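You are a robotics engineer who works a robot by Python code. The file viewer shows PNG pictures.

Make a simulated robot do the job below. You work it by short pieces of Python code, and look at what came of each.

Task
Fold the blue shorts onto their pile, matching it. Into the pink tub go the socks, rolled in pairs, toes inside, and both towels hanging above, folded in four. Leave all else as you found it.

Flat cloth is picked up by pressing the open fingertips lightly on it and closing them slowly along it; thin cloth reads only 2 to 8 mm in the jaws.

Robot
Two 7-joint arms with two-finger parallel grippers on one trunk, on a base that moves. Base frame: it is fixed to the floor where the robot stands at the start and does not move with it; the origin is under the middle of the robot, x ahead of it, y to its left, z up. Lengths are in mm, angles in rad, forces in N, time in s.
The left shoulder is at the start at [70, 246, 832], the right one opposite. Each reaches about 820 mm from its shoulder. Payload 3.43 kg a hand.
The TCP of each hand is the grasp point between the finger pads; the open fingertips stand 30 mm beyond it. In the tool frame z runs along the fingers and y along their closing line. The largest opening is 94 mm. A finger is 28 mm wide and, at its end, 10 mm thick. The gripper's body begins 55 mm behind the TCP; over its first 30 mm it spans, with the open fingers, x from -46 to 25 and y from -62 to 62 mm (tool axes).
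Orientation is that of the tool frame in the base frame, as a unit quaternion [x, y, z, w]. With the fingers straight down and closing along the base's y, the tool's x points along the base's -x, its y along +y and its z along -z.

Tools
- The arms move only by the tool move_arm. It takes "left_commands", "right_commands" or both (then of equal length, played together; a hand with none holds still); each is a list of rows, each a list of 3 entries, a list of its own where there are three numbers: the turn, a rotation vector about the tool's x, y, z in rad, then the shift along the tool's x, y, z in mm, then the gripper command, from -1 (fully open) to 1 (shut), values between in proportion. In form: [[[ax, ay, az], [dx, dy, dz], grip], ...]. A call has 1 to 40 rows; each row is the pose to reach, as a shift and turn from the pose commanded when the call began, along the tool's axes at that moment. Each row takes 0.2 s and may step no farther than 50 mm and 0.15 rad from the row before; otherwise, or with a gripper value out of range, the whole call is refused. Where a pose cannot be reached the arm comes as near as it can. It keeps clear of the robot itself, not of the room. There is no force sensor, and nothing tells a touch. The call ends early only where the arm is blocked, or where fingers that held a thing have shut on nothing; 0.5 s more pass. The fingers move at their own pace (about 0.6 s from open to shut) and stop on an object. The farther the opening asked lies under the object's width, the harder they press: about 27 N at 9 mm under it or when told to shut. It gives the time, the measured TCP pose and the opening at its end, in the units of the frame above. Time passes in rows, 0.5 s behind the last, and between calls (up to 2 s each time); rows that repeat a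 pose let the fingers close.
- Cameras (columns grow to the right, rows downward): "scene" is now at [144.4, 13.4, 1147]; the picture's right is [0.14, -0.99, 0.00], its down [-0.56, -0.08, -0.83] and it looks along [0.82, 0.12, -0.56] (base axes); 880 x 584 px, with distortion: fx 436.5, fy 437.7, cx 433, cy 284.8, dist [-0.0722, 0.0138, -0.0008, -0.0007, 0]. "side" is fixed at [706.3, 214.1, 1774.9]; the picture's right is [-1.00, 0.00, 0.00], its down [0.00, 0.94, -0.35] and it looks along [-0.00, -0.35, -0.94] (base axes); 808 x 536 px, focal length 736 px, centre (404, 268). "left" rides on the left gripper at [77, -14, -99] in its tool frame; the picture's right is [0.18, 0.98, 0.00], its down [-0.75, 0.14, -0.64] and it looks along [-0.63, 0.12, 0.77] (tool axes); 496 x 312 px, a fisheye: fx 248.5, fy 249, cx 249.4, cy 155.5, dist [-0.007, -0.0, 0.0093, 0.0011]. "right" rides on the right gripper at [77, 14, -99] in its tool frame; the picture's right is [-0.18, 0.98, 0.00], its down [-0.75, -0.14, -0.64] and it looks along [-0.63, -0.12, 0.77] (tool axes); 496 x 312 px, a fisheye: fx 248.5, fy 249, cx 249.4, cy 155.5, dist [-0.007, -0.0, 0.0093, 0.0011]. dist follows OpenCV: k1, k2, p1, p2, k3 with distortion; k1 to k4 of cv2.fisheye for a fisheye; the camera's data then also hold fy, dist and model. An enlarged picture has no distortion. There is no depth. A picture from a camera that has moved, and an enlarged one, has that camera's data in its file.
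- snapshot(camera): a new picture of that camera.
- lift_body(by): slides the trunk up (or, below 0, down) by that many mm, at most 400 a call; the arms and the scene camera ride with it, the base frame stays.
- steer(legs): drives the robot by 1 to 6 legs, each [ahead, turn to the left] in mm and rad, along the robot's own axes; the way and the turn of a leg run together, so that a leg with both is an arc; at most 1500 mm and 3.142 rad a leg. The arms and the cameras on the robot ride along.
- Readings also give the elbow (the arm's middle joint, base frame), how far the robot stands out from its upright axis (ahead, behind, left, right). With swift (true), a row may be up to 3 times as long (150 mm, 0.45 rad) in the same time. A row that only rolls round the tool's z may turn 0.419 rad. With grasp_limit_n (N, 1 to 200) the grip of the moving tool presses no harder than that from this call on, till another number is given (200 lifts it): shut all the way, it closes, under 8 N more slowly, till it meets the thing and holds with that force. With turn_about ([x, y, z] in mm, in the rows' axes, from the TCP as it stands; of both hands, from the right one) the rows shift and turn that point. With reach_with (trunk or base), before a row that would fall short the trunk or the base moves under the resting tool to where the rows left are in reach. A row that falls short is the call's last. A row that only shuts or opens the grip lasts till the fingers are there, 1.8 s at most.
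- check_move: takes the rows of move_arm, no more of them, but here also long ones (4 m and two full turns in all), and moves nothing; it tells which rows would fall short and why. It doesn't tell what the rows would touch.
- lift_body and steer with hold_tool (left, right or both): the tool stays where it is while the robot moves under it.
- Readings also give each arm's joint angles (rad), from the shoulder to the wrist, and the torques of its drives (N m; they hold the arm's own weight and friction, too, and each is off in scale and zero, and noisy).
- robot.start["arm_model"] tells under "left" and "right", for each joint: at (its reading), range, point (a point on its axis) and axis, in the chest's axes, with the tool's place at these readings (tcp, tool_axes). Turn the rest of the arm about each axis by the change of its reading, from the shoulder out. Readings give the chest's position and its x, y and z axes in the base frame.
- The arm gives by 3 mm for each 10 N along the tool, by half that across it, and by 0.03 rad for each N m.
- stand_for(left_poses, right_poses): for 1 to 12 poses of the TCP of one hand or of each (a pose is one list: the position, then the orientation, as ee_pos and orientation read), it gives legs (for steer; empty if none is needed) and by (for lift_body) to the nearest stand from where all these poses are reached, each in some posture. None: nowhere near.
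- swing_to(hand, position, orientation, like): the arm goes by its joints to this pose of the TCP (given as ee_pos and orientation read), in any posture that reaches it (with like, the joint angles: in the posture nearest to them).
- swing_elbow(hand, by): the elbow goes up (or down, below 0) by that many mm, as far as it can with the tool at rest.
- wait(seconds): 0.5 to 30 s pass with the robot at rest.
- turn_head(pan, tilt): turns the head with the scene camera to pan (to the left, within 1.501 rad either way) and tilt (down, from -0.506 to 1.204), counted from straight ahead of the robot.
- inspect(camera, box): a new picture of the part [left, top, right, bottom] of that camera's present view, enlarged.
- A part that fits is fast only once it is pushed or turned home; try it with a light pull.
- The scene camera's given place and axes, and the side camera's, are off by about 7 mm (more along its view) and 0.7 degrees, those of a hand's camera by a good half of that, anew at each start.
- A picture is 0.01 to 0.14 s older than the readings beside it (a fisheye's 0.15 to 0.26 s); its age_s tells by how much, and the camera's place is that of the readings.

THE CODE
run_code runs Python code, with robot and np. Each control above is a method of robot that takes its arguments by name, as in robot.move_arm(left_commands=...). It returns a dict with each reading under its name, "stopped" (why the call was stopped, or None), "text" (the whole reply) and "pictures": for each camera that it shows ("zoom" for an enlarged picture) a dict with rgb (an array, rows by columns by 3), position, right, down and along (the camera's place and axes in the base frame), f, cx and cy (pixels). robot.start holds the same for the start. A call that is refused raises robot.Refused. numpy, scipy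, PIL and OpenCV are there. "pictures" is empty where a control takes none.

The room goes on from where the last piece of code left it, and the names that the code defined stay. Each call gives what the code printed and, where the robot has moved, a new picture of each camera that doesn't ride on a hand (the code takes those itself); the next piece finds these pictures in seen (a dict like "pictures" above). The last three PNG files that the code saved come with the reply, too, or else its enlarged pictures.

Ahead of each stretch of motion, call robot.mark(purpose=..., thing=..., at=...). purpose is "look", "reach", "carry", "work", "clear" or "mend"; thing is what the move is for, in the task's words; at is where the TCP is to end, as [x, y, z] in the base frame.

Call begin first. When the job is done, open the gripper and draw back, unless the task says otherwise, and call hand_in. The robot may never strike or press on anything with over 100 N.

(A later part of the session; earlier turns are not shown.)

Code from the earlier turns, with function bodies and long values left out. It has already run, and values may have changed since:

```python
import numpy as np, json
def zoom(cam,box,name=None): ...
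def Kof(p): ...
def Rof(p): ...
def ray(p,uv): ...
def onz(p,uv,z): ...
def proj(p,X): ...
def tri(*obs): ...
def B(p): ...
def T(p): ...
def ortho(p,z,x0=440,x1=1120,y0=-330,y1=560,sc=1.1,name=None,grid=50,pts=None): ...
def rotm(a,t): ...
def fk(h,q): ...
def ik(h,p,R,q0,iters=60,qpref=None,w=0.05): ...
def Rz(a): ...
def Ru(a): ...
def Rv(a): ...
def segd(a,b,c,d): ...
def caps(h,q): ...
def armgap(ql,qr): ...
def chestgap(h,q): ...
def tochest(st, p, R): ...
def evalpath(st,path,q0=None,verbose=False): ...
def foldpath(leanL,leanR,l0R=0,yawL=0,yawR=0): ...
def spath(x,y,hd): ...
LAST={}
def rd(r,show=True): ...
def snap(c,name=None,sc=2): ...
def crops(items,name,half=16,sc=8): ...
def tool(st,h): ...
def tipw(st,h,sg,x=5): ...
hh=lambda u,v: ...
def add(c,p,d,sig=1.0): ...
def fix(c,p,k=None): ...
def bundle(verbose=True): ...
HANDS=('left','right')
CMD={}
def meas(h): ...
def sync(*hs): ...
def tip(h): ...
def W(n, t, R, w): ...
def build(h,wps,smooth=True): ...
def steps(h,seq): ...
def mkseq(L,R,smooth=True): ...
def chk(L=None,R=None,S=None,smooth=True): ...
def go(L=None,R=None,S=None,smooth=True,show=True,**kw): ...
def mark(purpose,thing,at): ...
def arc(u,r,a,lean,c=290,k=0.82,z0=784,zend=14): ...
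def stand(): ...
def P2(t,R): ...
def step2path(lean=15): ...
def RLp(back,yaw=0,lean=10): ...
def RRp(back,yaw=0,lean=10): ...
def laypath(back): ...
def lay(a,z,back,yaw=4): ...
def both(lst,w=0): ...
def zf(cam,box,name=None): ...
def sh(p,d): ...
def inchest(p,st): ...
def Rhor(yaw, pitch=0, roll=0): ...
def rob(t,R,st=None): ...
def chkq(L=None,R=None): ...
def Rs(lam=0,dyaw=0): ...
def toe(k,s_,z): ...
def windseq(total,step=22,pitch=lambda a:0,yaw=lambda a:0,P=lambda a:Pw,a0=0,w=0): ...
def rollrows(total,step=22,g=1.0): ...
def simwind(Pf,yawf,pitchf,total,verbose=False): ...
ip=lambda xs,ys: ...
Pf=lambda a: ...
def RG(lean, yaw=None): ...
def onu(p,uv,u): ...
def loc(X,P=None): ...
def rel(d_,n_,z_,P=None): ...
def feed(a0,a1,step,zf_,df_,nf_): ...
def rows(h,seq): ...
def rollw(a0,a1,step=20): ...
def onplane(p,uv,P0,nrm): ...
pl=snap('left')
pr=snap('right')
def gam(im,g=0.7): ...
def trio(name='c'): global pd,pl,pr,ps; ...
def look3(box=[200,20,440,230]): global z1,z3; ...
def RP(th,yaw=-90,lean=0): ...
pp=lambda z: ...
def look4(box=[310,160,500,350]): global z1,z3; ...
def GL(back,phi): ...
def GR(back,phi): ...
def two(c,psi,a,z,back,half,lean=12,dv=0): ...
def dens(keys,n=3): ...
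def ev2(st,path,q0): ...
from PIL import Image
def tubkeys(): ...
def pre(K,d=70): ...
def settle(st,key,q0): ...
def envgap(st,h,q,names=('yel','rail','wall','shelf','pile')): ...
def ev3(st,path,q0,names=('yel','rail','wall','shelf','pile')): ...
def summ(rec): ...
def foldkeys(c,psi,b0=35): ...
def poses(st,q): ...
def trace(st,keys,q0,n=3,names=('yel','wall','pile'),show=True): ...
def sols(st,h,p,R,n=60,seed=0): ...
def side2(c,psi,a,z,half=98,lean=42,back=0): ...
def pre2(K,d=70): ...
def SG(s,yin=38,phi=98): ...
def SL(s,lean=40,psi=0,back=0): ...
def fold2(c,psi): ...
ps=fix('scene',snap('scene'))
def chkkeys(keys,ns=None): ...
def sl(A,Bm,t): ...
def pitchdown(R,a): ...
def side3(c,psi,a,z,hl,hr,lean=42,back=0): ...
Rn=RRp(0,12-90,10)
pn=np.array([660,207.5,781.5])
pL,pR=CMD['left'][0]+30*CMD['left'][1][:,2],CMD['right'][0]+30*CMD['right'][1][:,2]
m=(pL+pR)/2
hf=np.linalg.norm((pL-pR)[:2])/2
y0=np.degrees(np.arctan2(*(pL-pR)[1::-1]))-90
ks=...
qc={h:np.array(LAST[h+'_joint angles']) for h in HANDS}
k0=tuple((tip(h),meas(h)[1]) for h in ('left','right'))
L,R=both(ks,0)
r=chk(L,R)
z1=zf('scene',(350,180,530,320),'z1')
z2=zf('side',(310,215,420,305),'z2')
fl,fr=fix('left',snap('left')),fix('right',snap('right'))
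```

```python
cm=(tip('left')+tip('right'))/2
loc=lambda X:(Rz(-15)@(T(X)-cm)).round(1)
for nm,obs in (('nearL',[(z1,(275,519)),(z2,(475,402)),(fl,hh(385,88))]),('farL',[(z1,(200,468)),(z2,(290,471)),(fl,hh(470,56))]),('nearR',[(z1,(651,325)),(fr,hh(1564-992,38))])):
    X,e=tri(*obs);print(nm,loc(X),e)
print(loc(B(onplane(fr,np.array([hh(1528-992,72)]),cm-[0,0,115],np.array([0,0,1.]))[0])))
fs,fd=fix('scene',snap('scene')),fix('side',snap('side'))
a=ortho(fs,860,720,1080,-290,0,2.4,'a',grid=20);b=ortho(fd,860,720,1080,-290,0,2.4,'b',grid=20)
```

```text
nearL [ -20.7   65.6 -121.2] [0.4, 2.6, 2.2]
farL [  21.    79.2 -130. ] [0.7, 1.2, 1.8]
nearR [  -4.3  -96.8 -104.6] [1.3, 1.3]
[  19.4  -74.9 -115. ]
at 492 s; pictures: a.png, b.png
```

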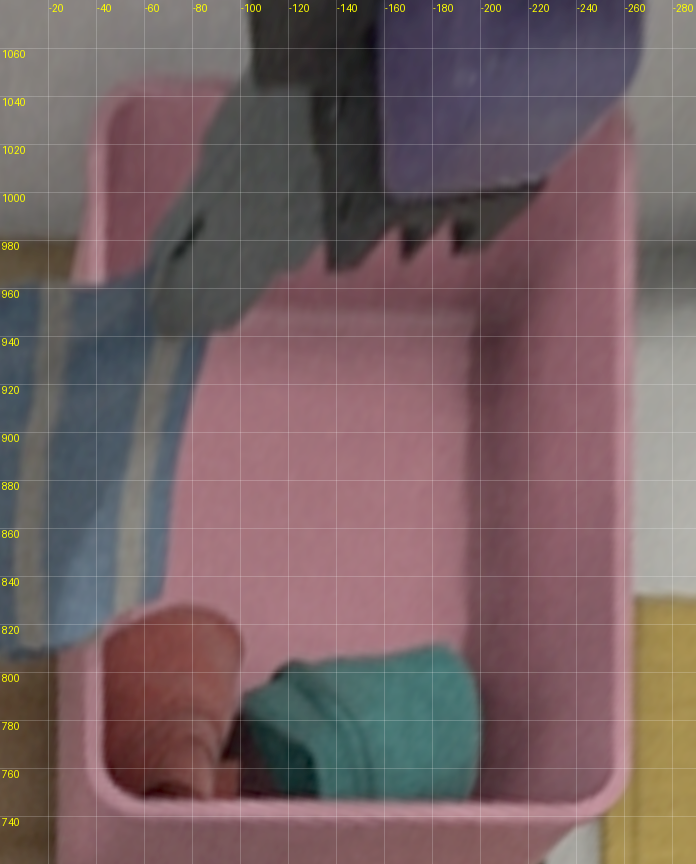

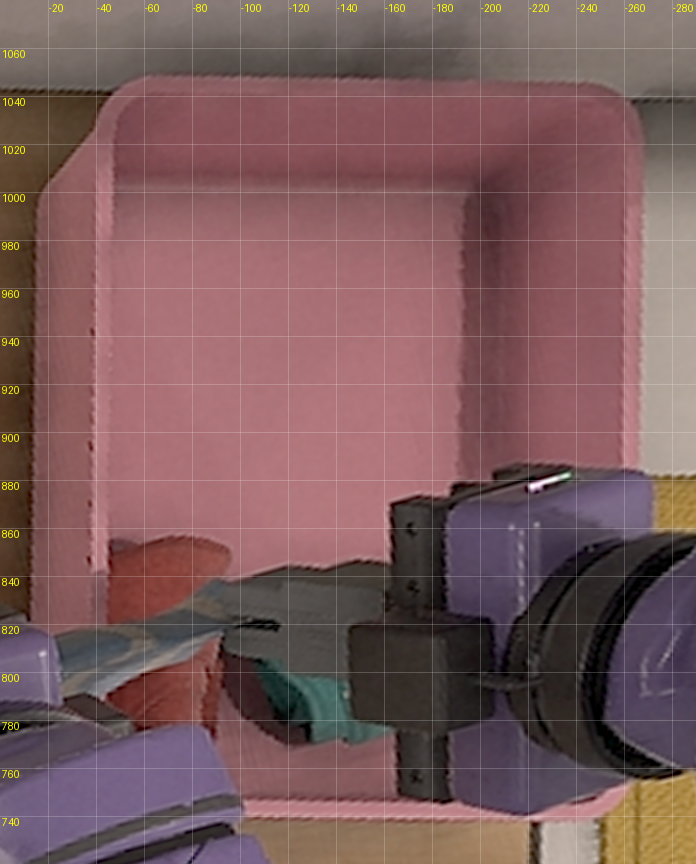

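```python
def two2(c,psi,a,z,back,half,lean,dzr=0):
    l,r=two(c,psi,a,z,back,half,lean);return l,(r[0]+[0,0,dzr],r[1])
def tubk(vc=-147,hf=70.5,dz=0,dzr=-14):
    c=(0,vc)
    return [(5,two2(c,0,935,1000+dz,29,hf,5,-4)),(4,two2(c,0,988,957+dz,30,hf,5,dzr*.7)),(4,two2(c,0,1024,916+dz,30,hf,5,dzr)),(4,two2(c,0,985,888+dz,26,hf,5,dzr*.8)),(4,two2(c,0,935,837+dz,18,hf,4.5,dzr*.4)),(5,two2(c,0,898,795+dz,8,hf,4,0))]
S1=(343.8,106.4,-15.1,1102);qc={h:np.array(LAST[h+'_joint angles']) for h in HANDS}
k0=poses(S1,qc);print(k0[0][0],k0[1][0]);o=trace(S1,[k0]+[k for n,k in tubk()],qc,1,('yel','wall','pile','rail'))
if max(max(a[0][:2]) for a in o)<1:
    mark('carry','blue striped towel',k0[1][0]);r=robot.steer(legs=[[145,-0.25]]);rd(r);sync();print(stand());trio()
```

```text
[ 878.83  -47.8  1001.37] [ 880.34 -190.91 1000.71]
[0, 0, 55, 64, 1186, 61] [2.5, -0.2, 0.6, 1.3, -0.4, -0.9, -0.1] [2.0, 0.7, 1.3, 1.5, -1.1, -1.3, -0.7]
[0, 0, 56, 95, 1159, 49] [2.3, -0.2, 0.5, 1.1, -0.5, -0.9, -0.2] [1.8, 0.6, 1.3, 1.3, -1.1, -1.1, -0.8]
[0, 0, 56, 119, 1130, 35] [2.1, -0.2, 0.5, 0.9, -0.6, -0.9, -0.2] [1.7, 0.4, 1.3, 1.0, -1.1, -1.1, -1.0]
[0, 0, 56, 116, 1132, 71] [2.1, -0.2, 0.5, 1.1, -0.6, -0.9, -0.2] [1.7, 0.5, 1.2, 1.2, -1.2, -1.1, -0.9]
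[0, 0, 53, 123, 1126, 105] [2.1, -0.2, 0.6, 1.2, -0.6, -0.9, -0.1] [1.7, 0.6, 1.2, 1.3, -1.1, -1.1, -0.8]
[0, 0, 51, 139, 1117, 114] [1.9, -0.2, 0.6, 1.1, -0.5, -1.0, -0.1] [1.7, 0.5, 1.1, 1.3, -1.0, -1.3, -0.8]
t 493.8 stopped None base [364.5, 15.6, -0.514] chest [363.3, 15.2, 1102.8]
left tcp [ 872.8  -38.4 1031.5] tip [ 883.1  -43.2 1003.7] open 2.5 q [2.6, -0.08, 0.64, 1.58, -0.34, -0.9, -0.18] elb [ 633.  245. 1336.]
right tcp [ 875.6 -189.7 1031.1] tip [ 885.7 -184.8 1003.3] open 2.9 q [2.02, 0.75, 1.26, 1.61, -0.88, -1.41, -0.65] elb [ 515. -374. 1196.]
(np.float64(347.17601116148757), np.float64(108.10526015878536), np.float64(-14.718377219976087), np.float64(1102.8))
at 494 s; pictures: scene, side, c.png
```

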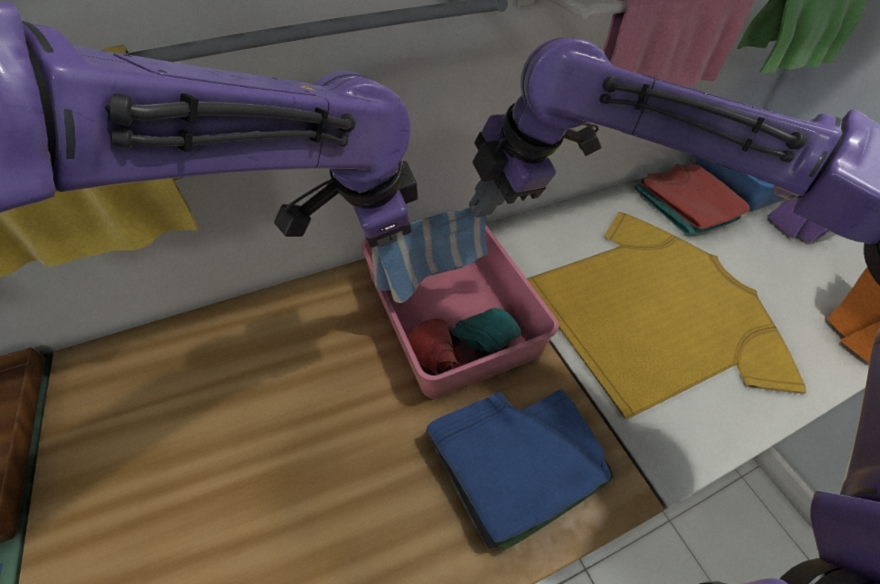

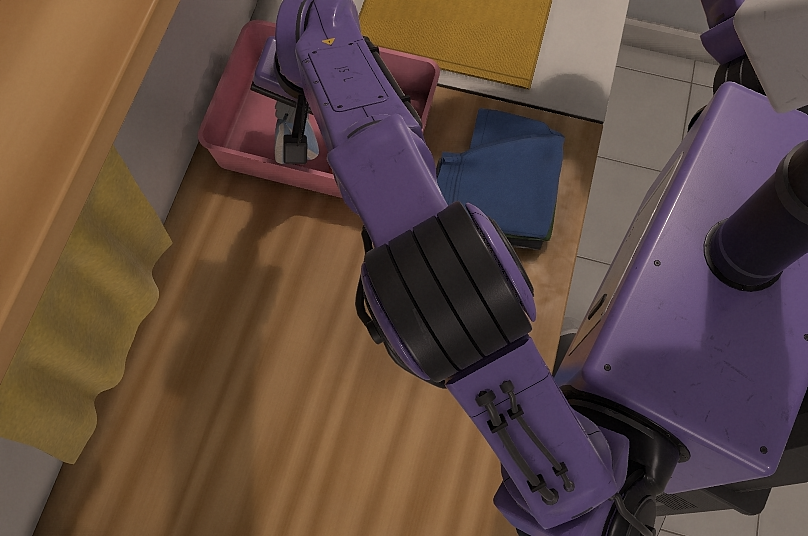

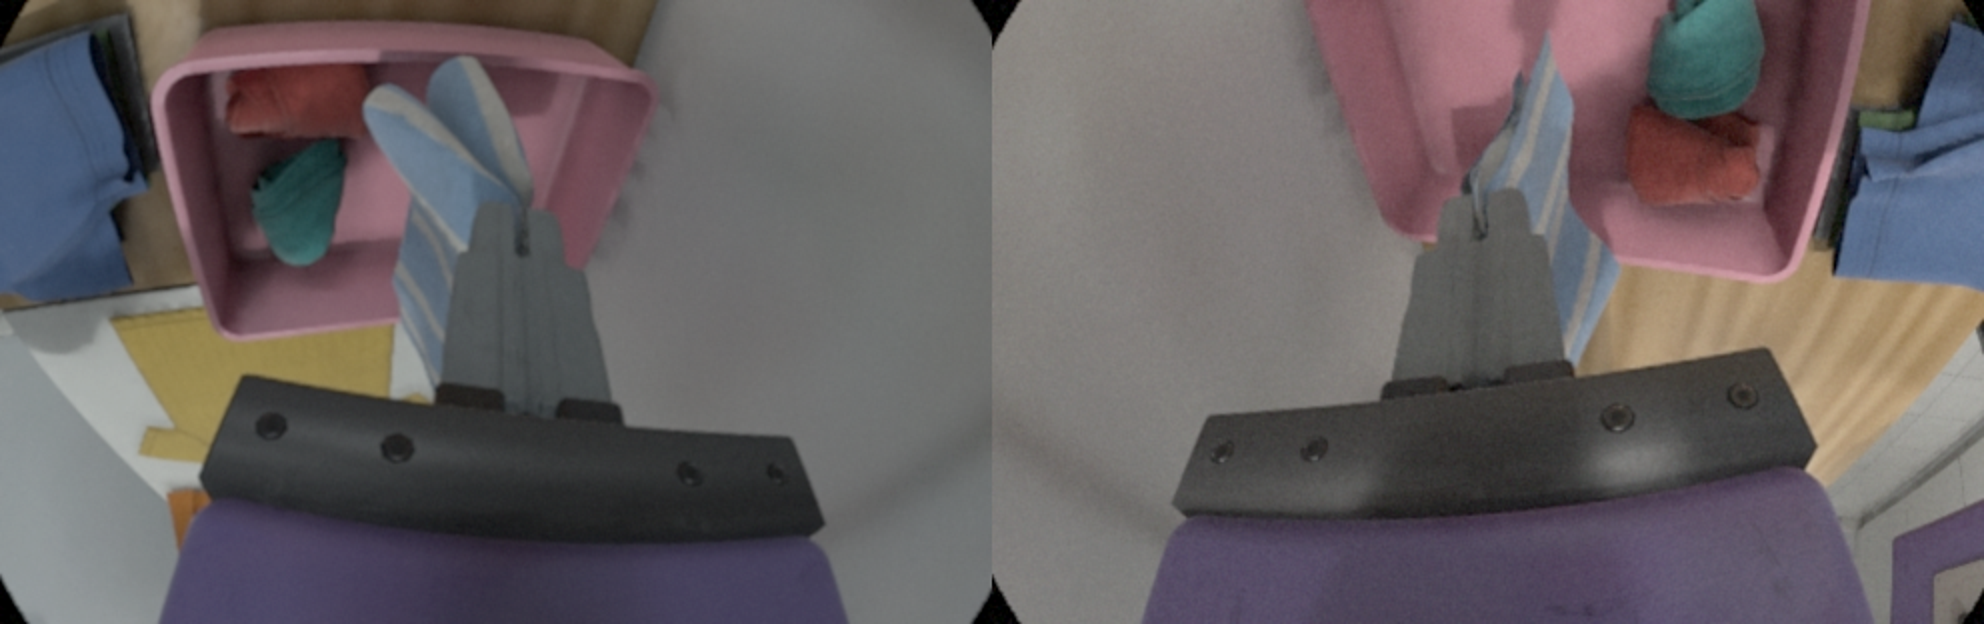

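```python
fl,fr,fs=fix('left',pl),fix('right',pr),fix('scene',ps)
ims=[np.array(ortho(p,860,720,1080,-290,0,1.8,None,grid=20)) for p in (fl,fr,fs)]
Image.fromarray(np.hstack(ims)).save('a.png')
L,R=both(tubk(),0);r=chk(L,R)
```

```text
{'left': (26, (np.float64(19.5), 0.035)), 'right': (26, (np.float64(20.6), 0.035))}
every row is in reach
at 496 s; pictures: scene, side, a.png
```

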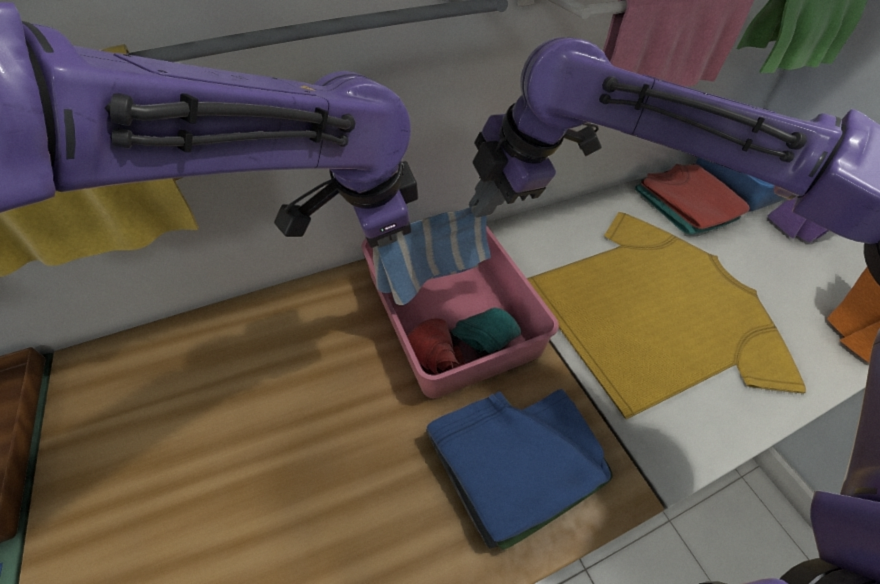

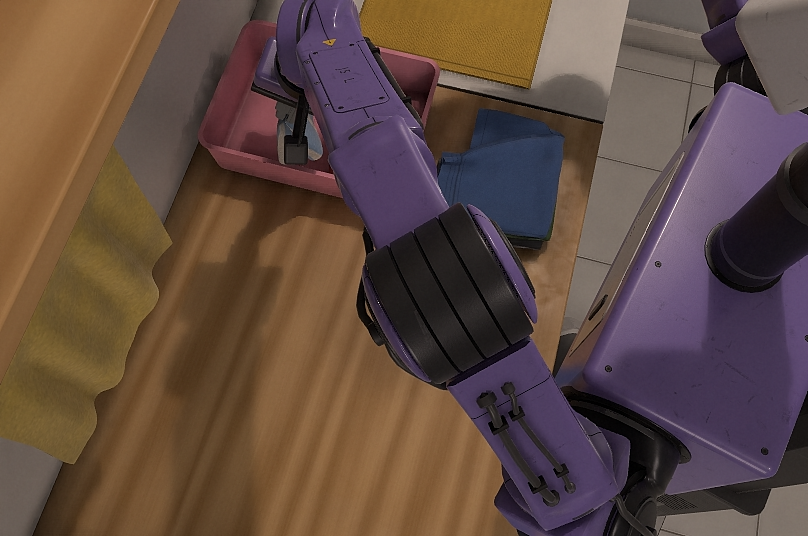

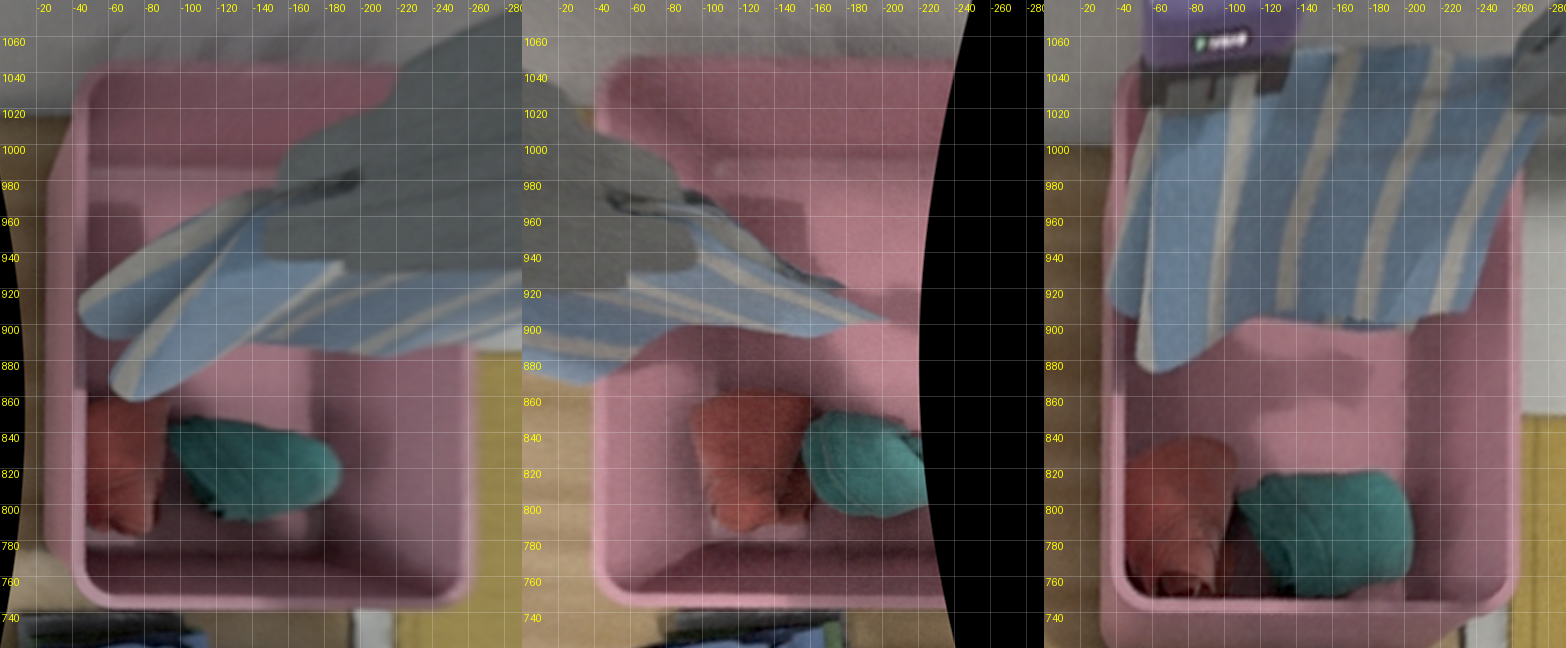

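```python
def tubk(vc=-147,hf=70.5,dz=0,dzr=-14):
    c=(0,vc)
    return [(5,two2(c,0,940,1000+dz,29,hf,5,-4)),(4,two2(c,0,992,955+dz,30,hf,5,dzr*.7)),(5,two2(c,0,1026,907+dz,30,hf,5,dzr)),(3,two2(c,0,990,899+dz,28,hf,5,dzr)),(3,two2(c,0,950,878+dz,22,hf,4.5,dzr*.8)),(3,two2(c,0,915,843+dz,14,hf,4,dzr*.4)),(4,two2(c,0,897,796+dz,8,hf,4,0))]
L,R=both(tubk(),0);r=chk(L,R)
if 'every row' in r['text']:
    mark('carry','blue striped towel',R[-1][1]);go(L,R);trio()
```

```text
{'left': (27, (np.float64(19.7), 0.047)), 'right': (27, (np.float64(20.9), 0.047))}
every row is in reach
t 501.9 stopped None base [364.5, 15.6, -0.514] chest [365.0, 12.6, 1102.7]
left tcp [894.7 -76.2 824.2] tip [898.9 -78.3 794.6] open 2.5 q [1.96, -0.22, 0.6, 1.14, -0.46, -0.96, -0.17] elb [ 717.  182. 1187.]
right tcp [ 894.4 -220.6  824. ] tip [ 898.6 -218.4  794.4] open 2.9 q [1.69, 0.57, 1.12, 1.33, -1.02, -1.25, -0.79] elb [ 570. -345. 1120.]
 err left [ 1.8 -1.8 -1.4] tq [15.09, 2.06, 4.12, -5.96, -0.08, 0.1, -0.02]
 err right [ 1.6 -1.  -1.6] tq [17.56, 0.33, 7.27, -4.0, -0.25, -0.03, 0.05]
at 502 s; pictures: scene, side, c.png
```

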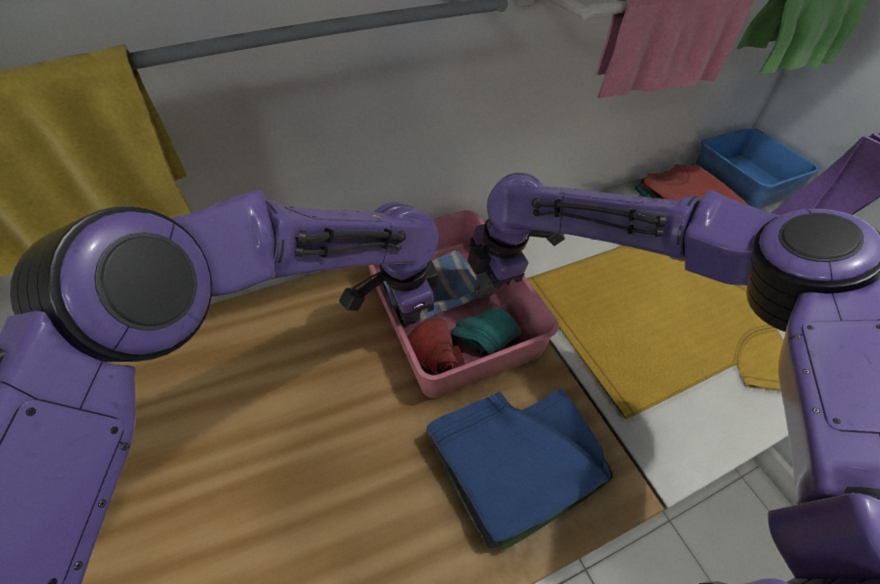

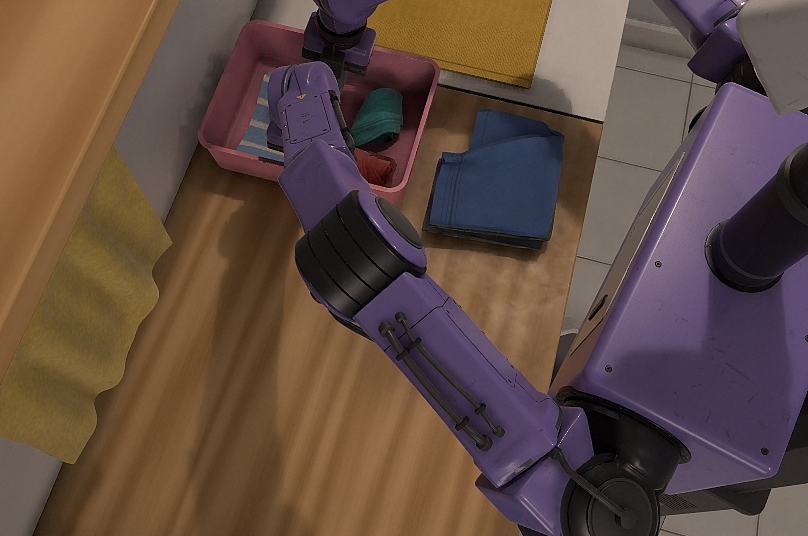

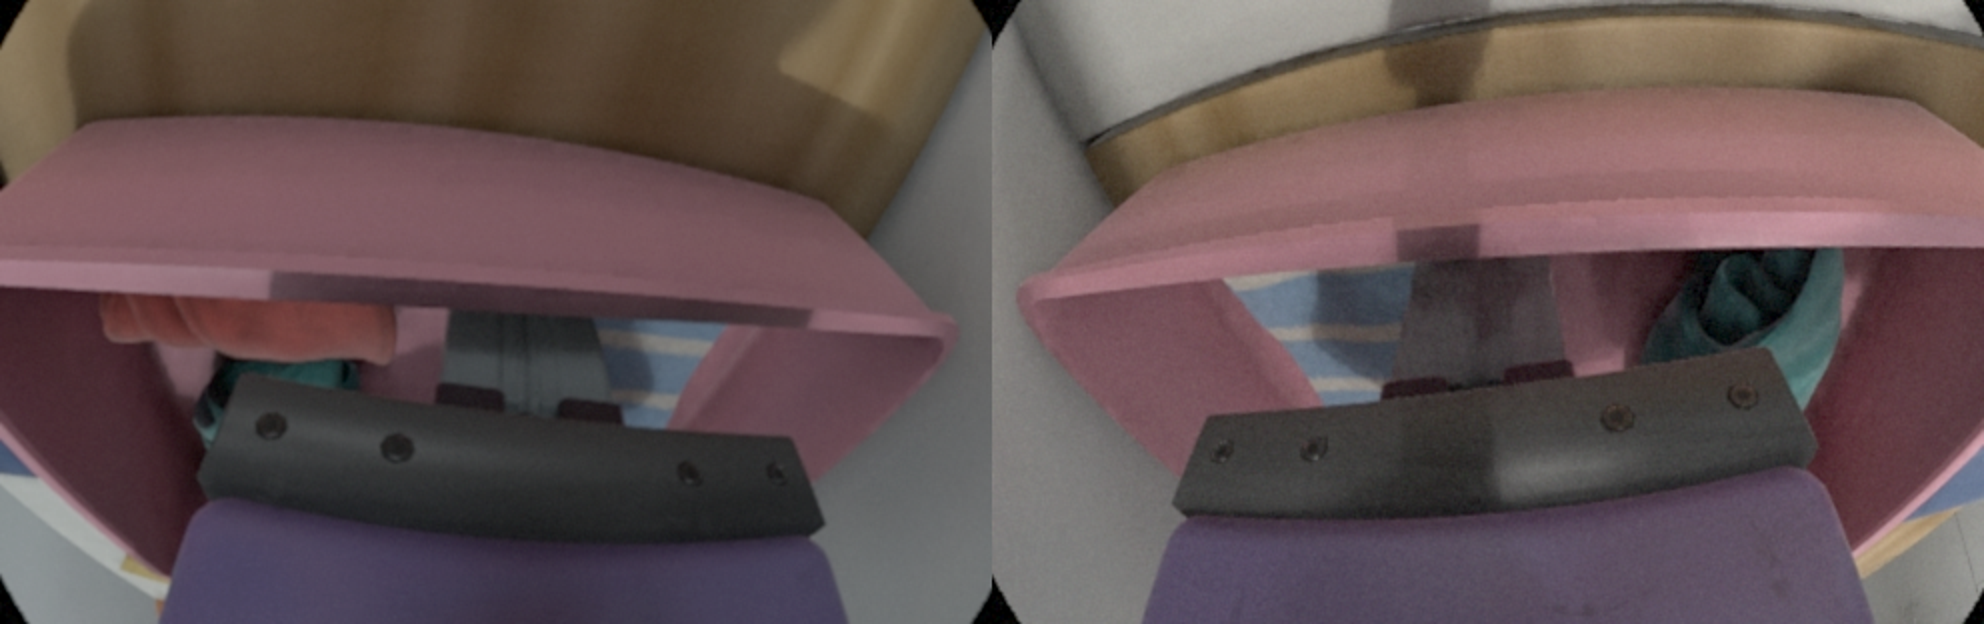

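```python
a=zoom('scene',(370,215,530,335));Image.fromarray(gam(a['rgb'])).save('a.png');b=zoom('side',(210,40,370,190));Image.fromarray(gam(b['rgb'])).save('b.png')
```

```text
at 502 s; pictures: a.png, b.png
```

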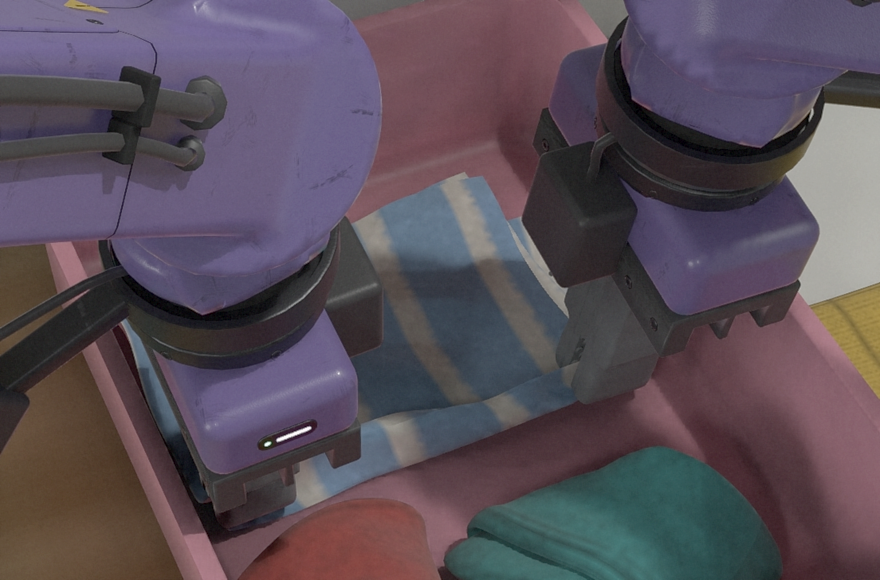

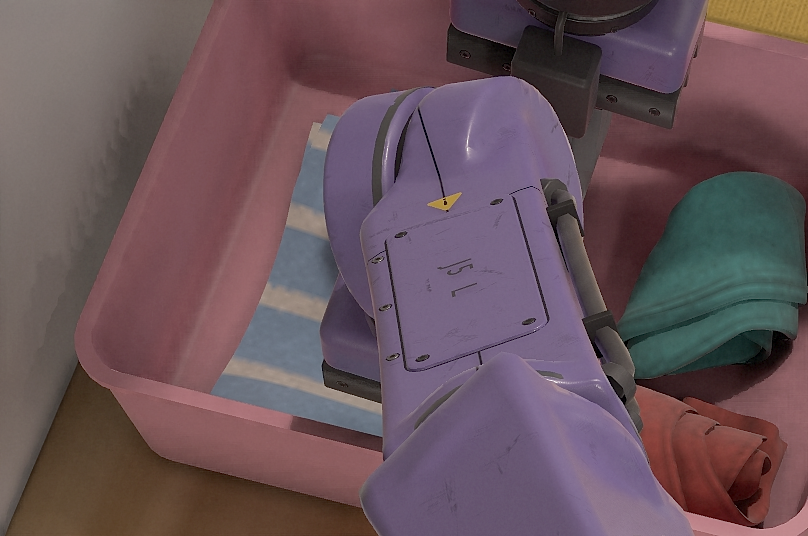

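```python
c=(0,-147)
k1=two2(c,0,895,797,8,70.5,4);k2=two2(c,0,887,822,10,70.5,4);k3=two2(c,0,868,885,18,72,5);k4=two2((0,-125),0,830,960,32,90,12)
L=[W(2,*k1[0],18),W(3,*k2[0],20),W(3,*k3[0],22),W(4,*k4[0],40)];R=[W(2,*k1[1],18),W(3,*k2[1],20),W(3,*k3[1],22),W(4,*k4[1],40)]
r=chk(L,R)
if 'every row' in r['text']:
    mark('clear','blue striped towel',k4[1][0]);go(L,R);trio()
    a=zoom('scene',(370,215,530,335));Image.fromarray(gam(a['rgb'])).save('a.png');b=zoom('side',(210,40,370,190));Image.fromarray(gam(b['rgb'])).save('b.png')
```

```text
{'left': (12, (np.float64(26.1), 0.068)), 'right': (12, (np.float64(24.3), 0.068))}
every row is in reach
t 506.5 stopped None base [364.5, 15.6, -0.514] chest [365.6, 12.1, 1102.9]
left tcp [817.2 -30.6 983.2] tip [832.7 -36.8 958.3] open 40.4 q [2.74, -0.15, 0.68, 1.96, -0.94, -0.56, 0.32] elb [ 592.  234. 1355.]
right tcp [ 816.7 -223.4  982.4] tip [ 832.1 -217.1  957.4] open 39.9 q [1.98, 1.13, 1.22, 2.02, -1.25, -1.11, -0.68] elb [ 426. -428. 1153.]
 err left [ 2.8 -1.8 -1.7] tq [8.78, 6.25, 2.3, -6.69, -0.18, 0.06, -0.04]
 err right [ 2.3 -2.2 -2.5] tq [12.91, -1.62, 9.08, -3.63, -0.11, 0.35, 0.02]
at 506 s; pictures: scene, side, c.png, a.png, b.png
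```

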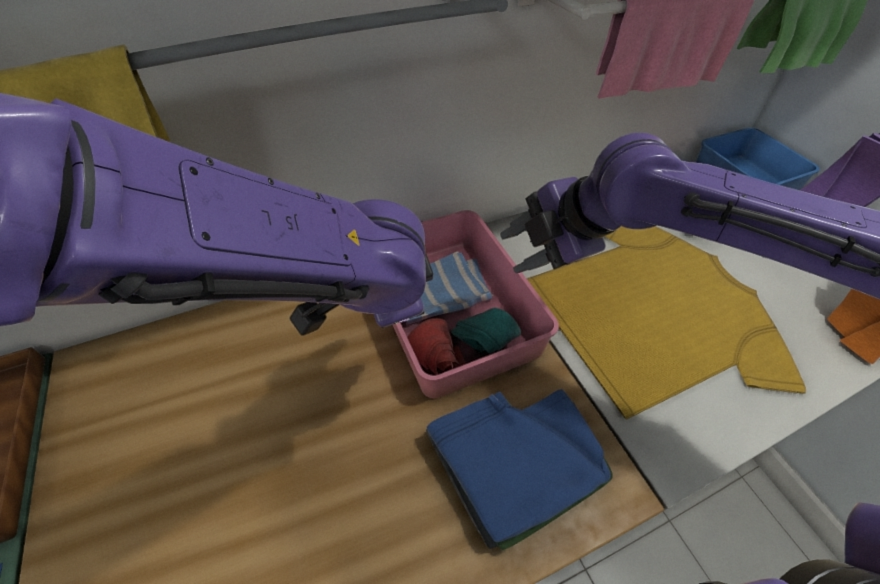

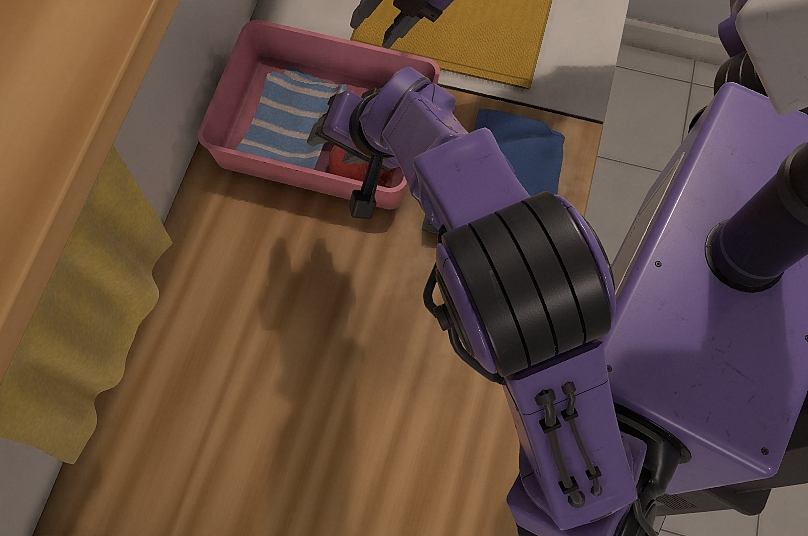

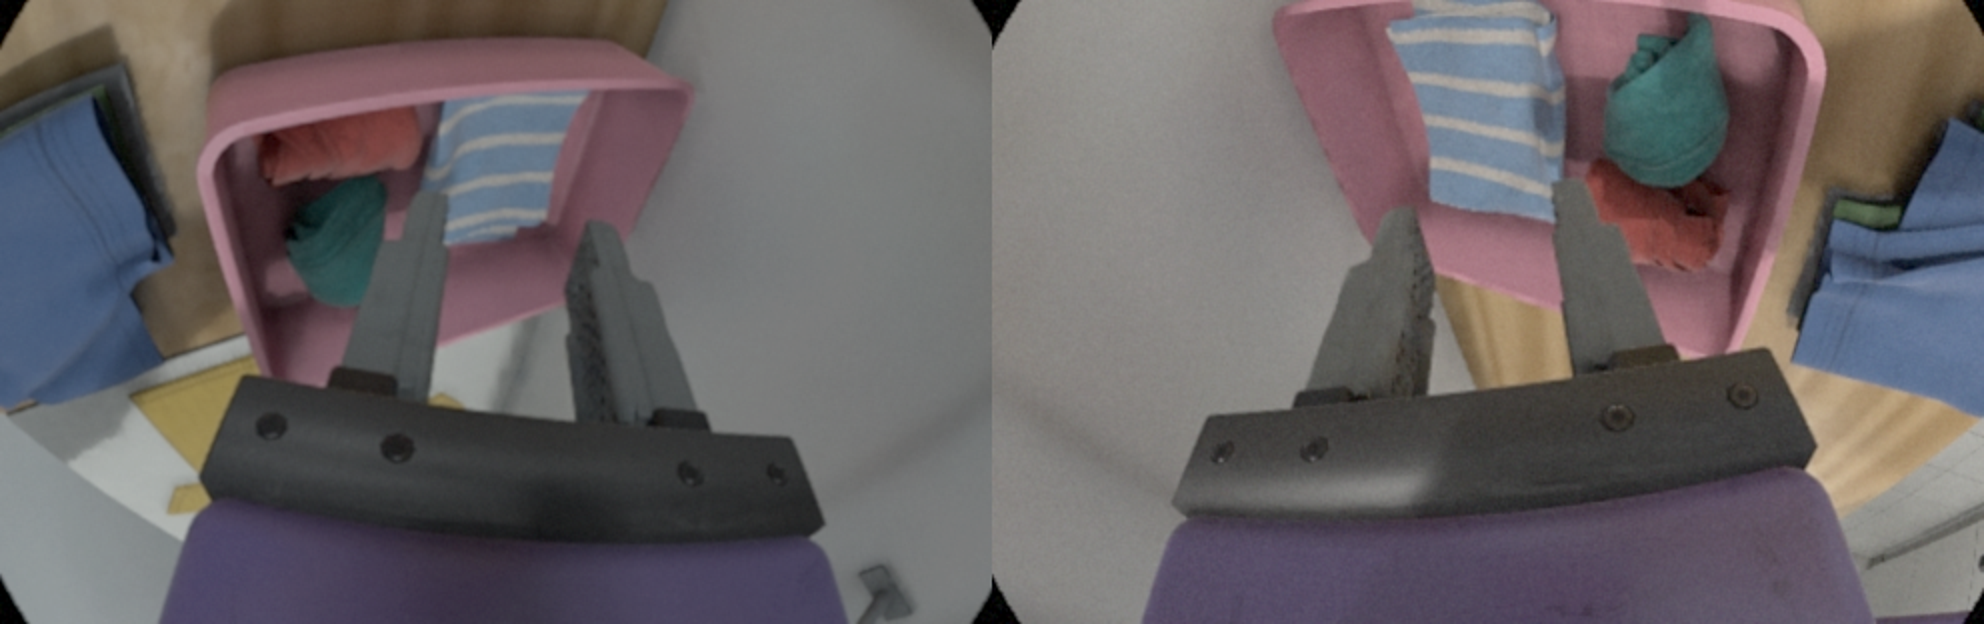

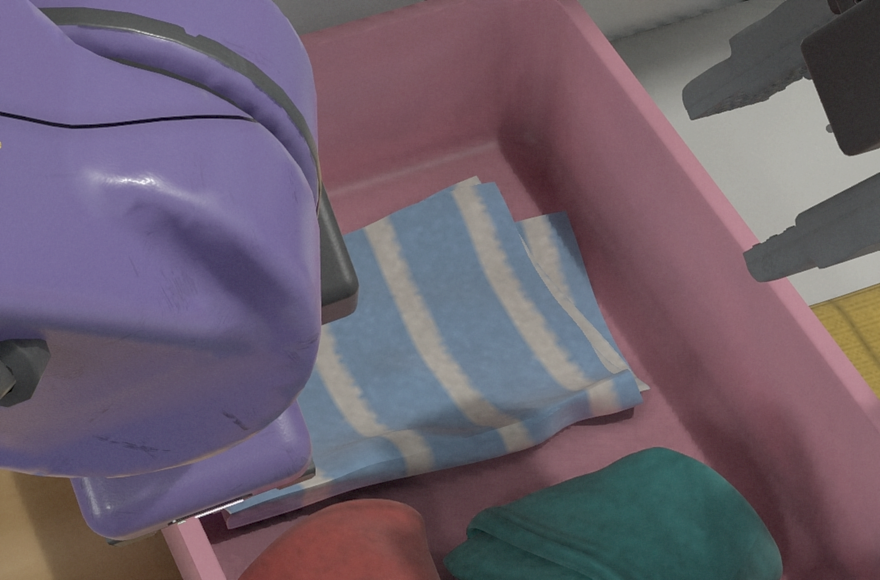

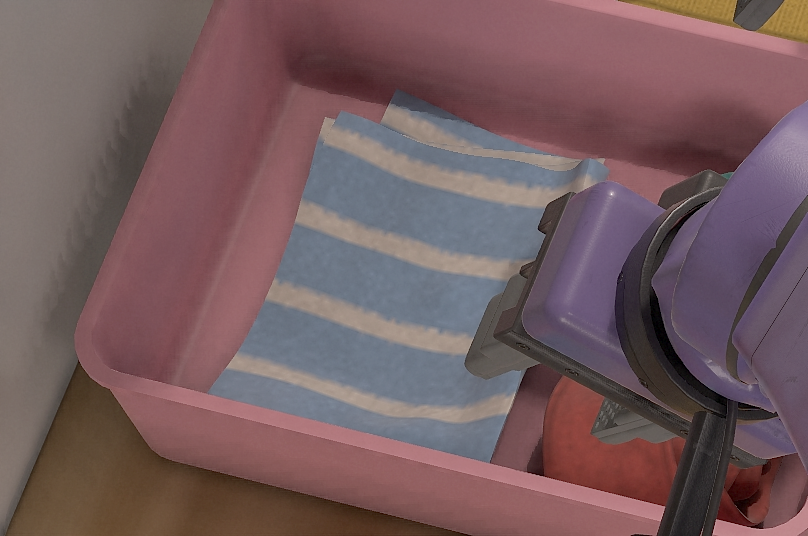

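```python
za=zf('scene',(370,215,530,335));zb=zf('side',(210,40,370,190));zr=zf('right',(170,0,330,130))
ims=[np.array(ortho(p,787,850,1050,-270,-40,2.6,None,grid=20)) for p in (za,zb,fix('right',snap('right')))]
Image.fromarray(np.hstack(ims)).save('a.png');Image.fromarray(gam(zr['rgb'])).resize((900,900*zr['rgb'].shape[0]//zr['rgb'].shape[1]),Image.BICUBIC).save('b.png')
zl=zf('left',(195,30,315,135));Image.fromarray(gam(zl['rgb'])).resize((900,900*zl['rgb'].shape[0]//zl['rgb'].shape[1]),Image.BICUBIC).save('c.png')
```

```text
at 506 s; pictures: a.png, b.png, c.png
```

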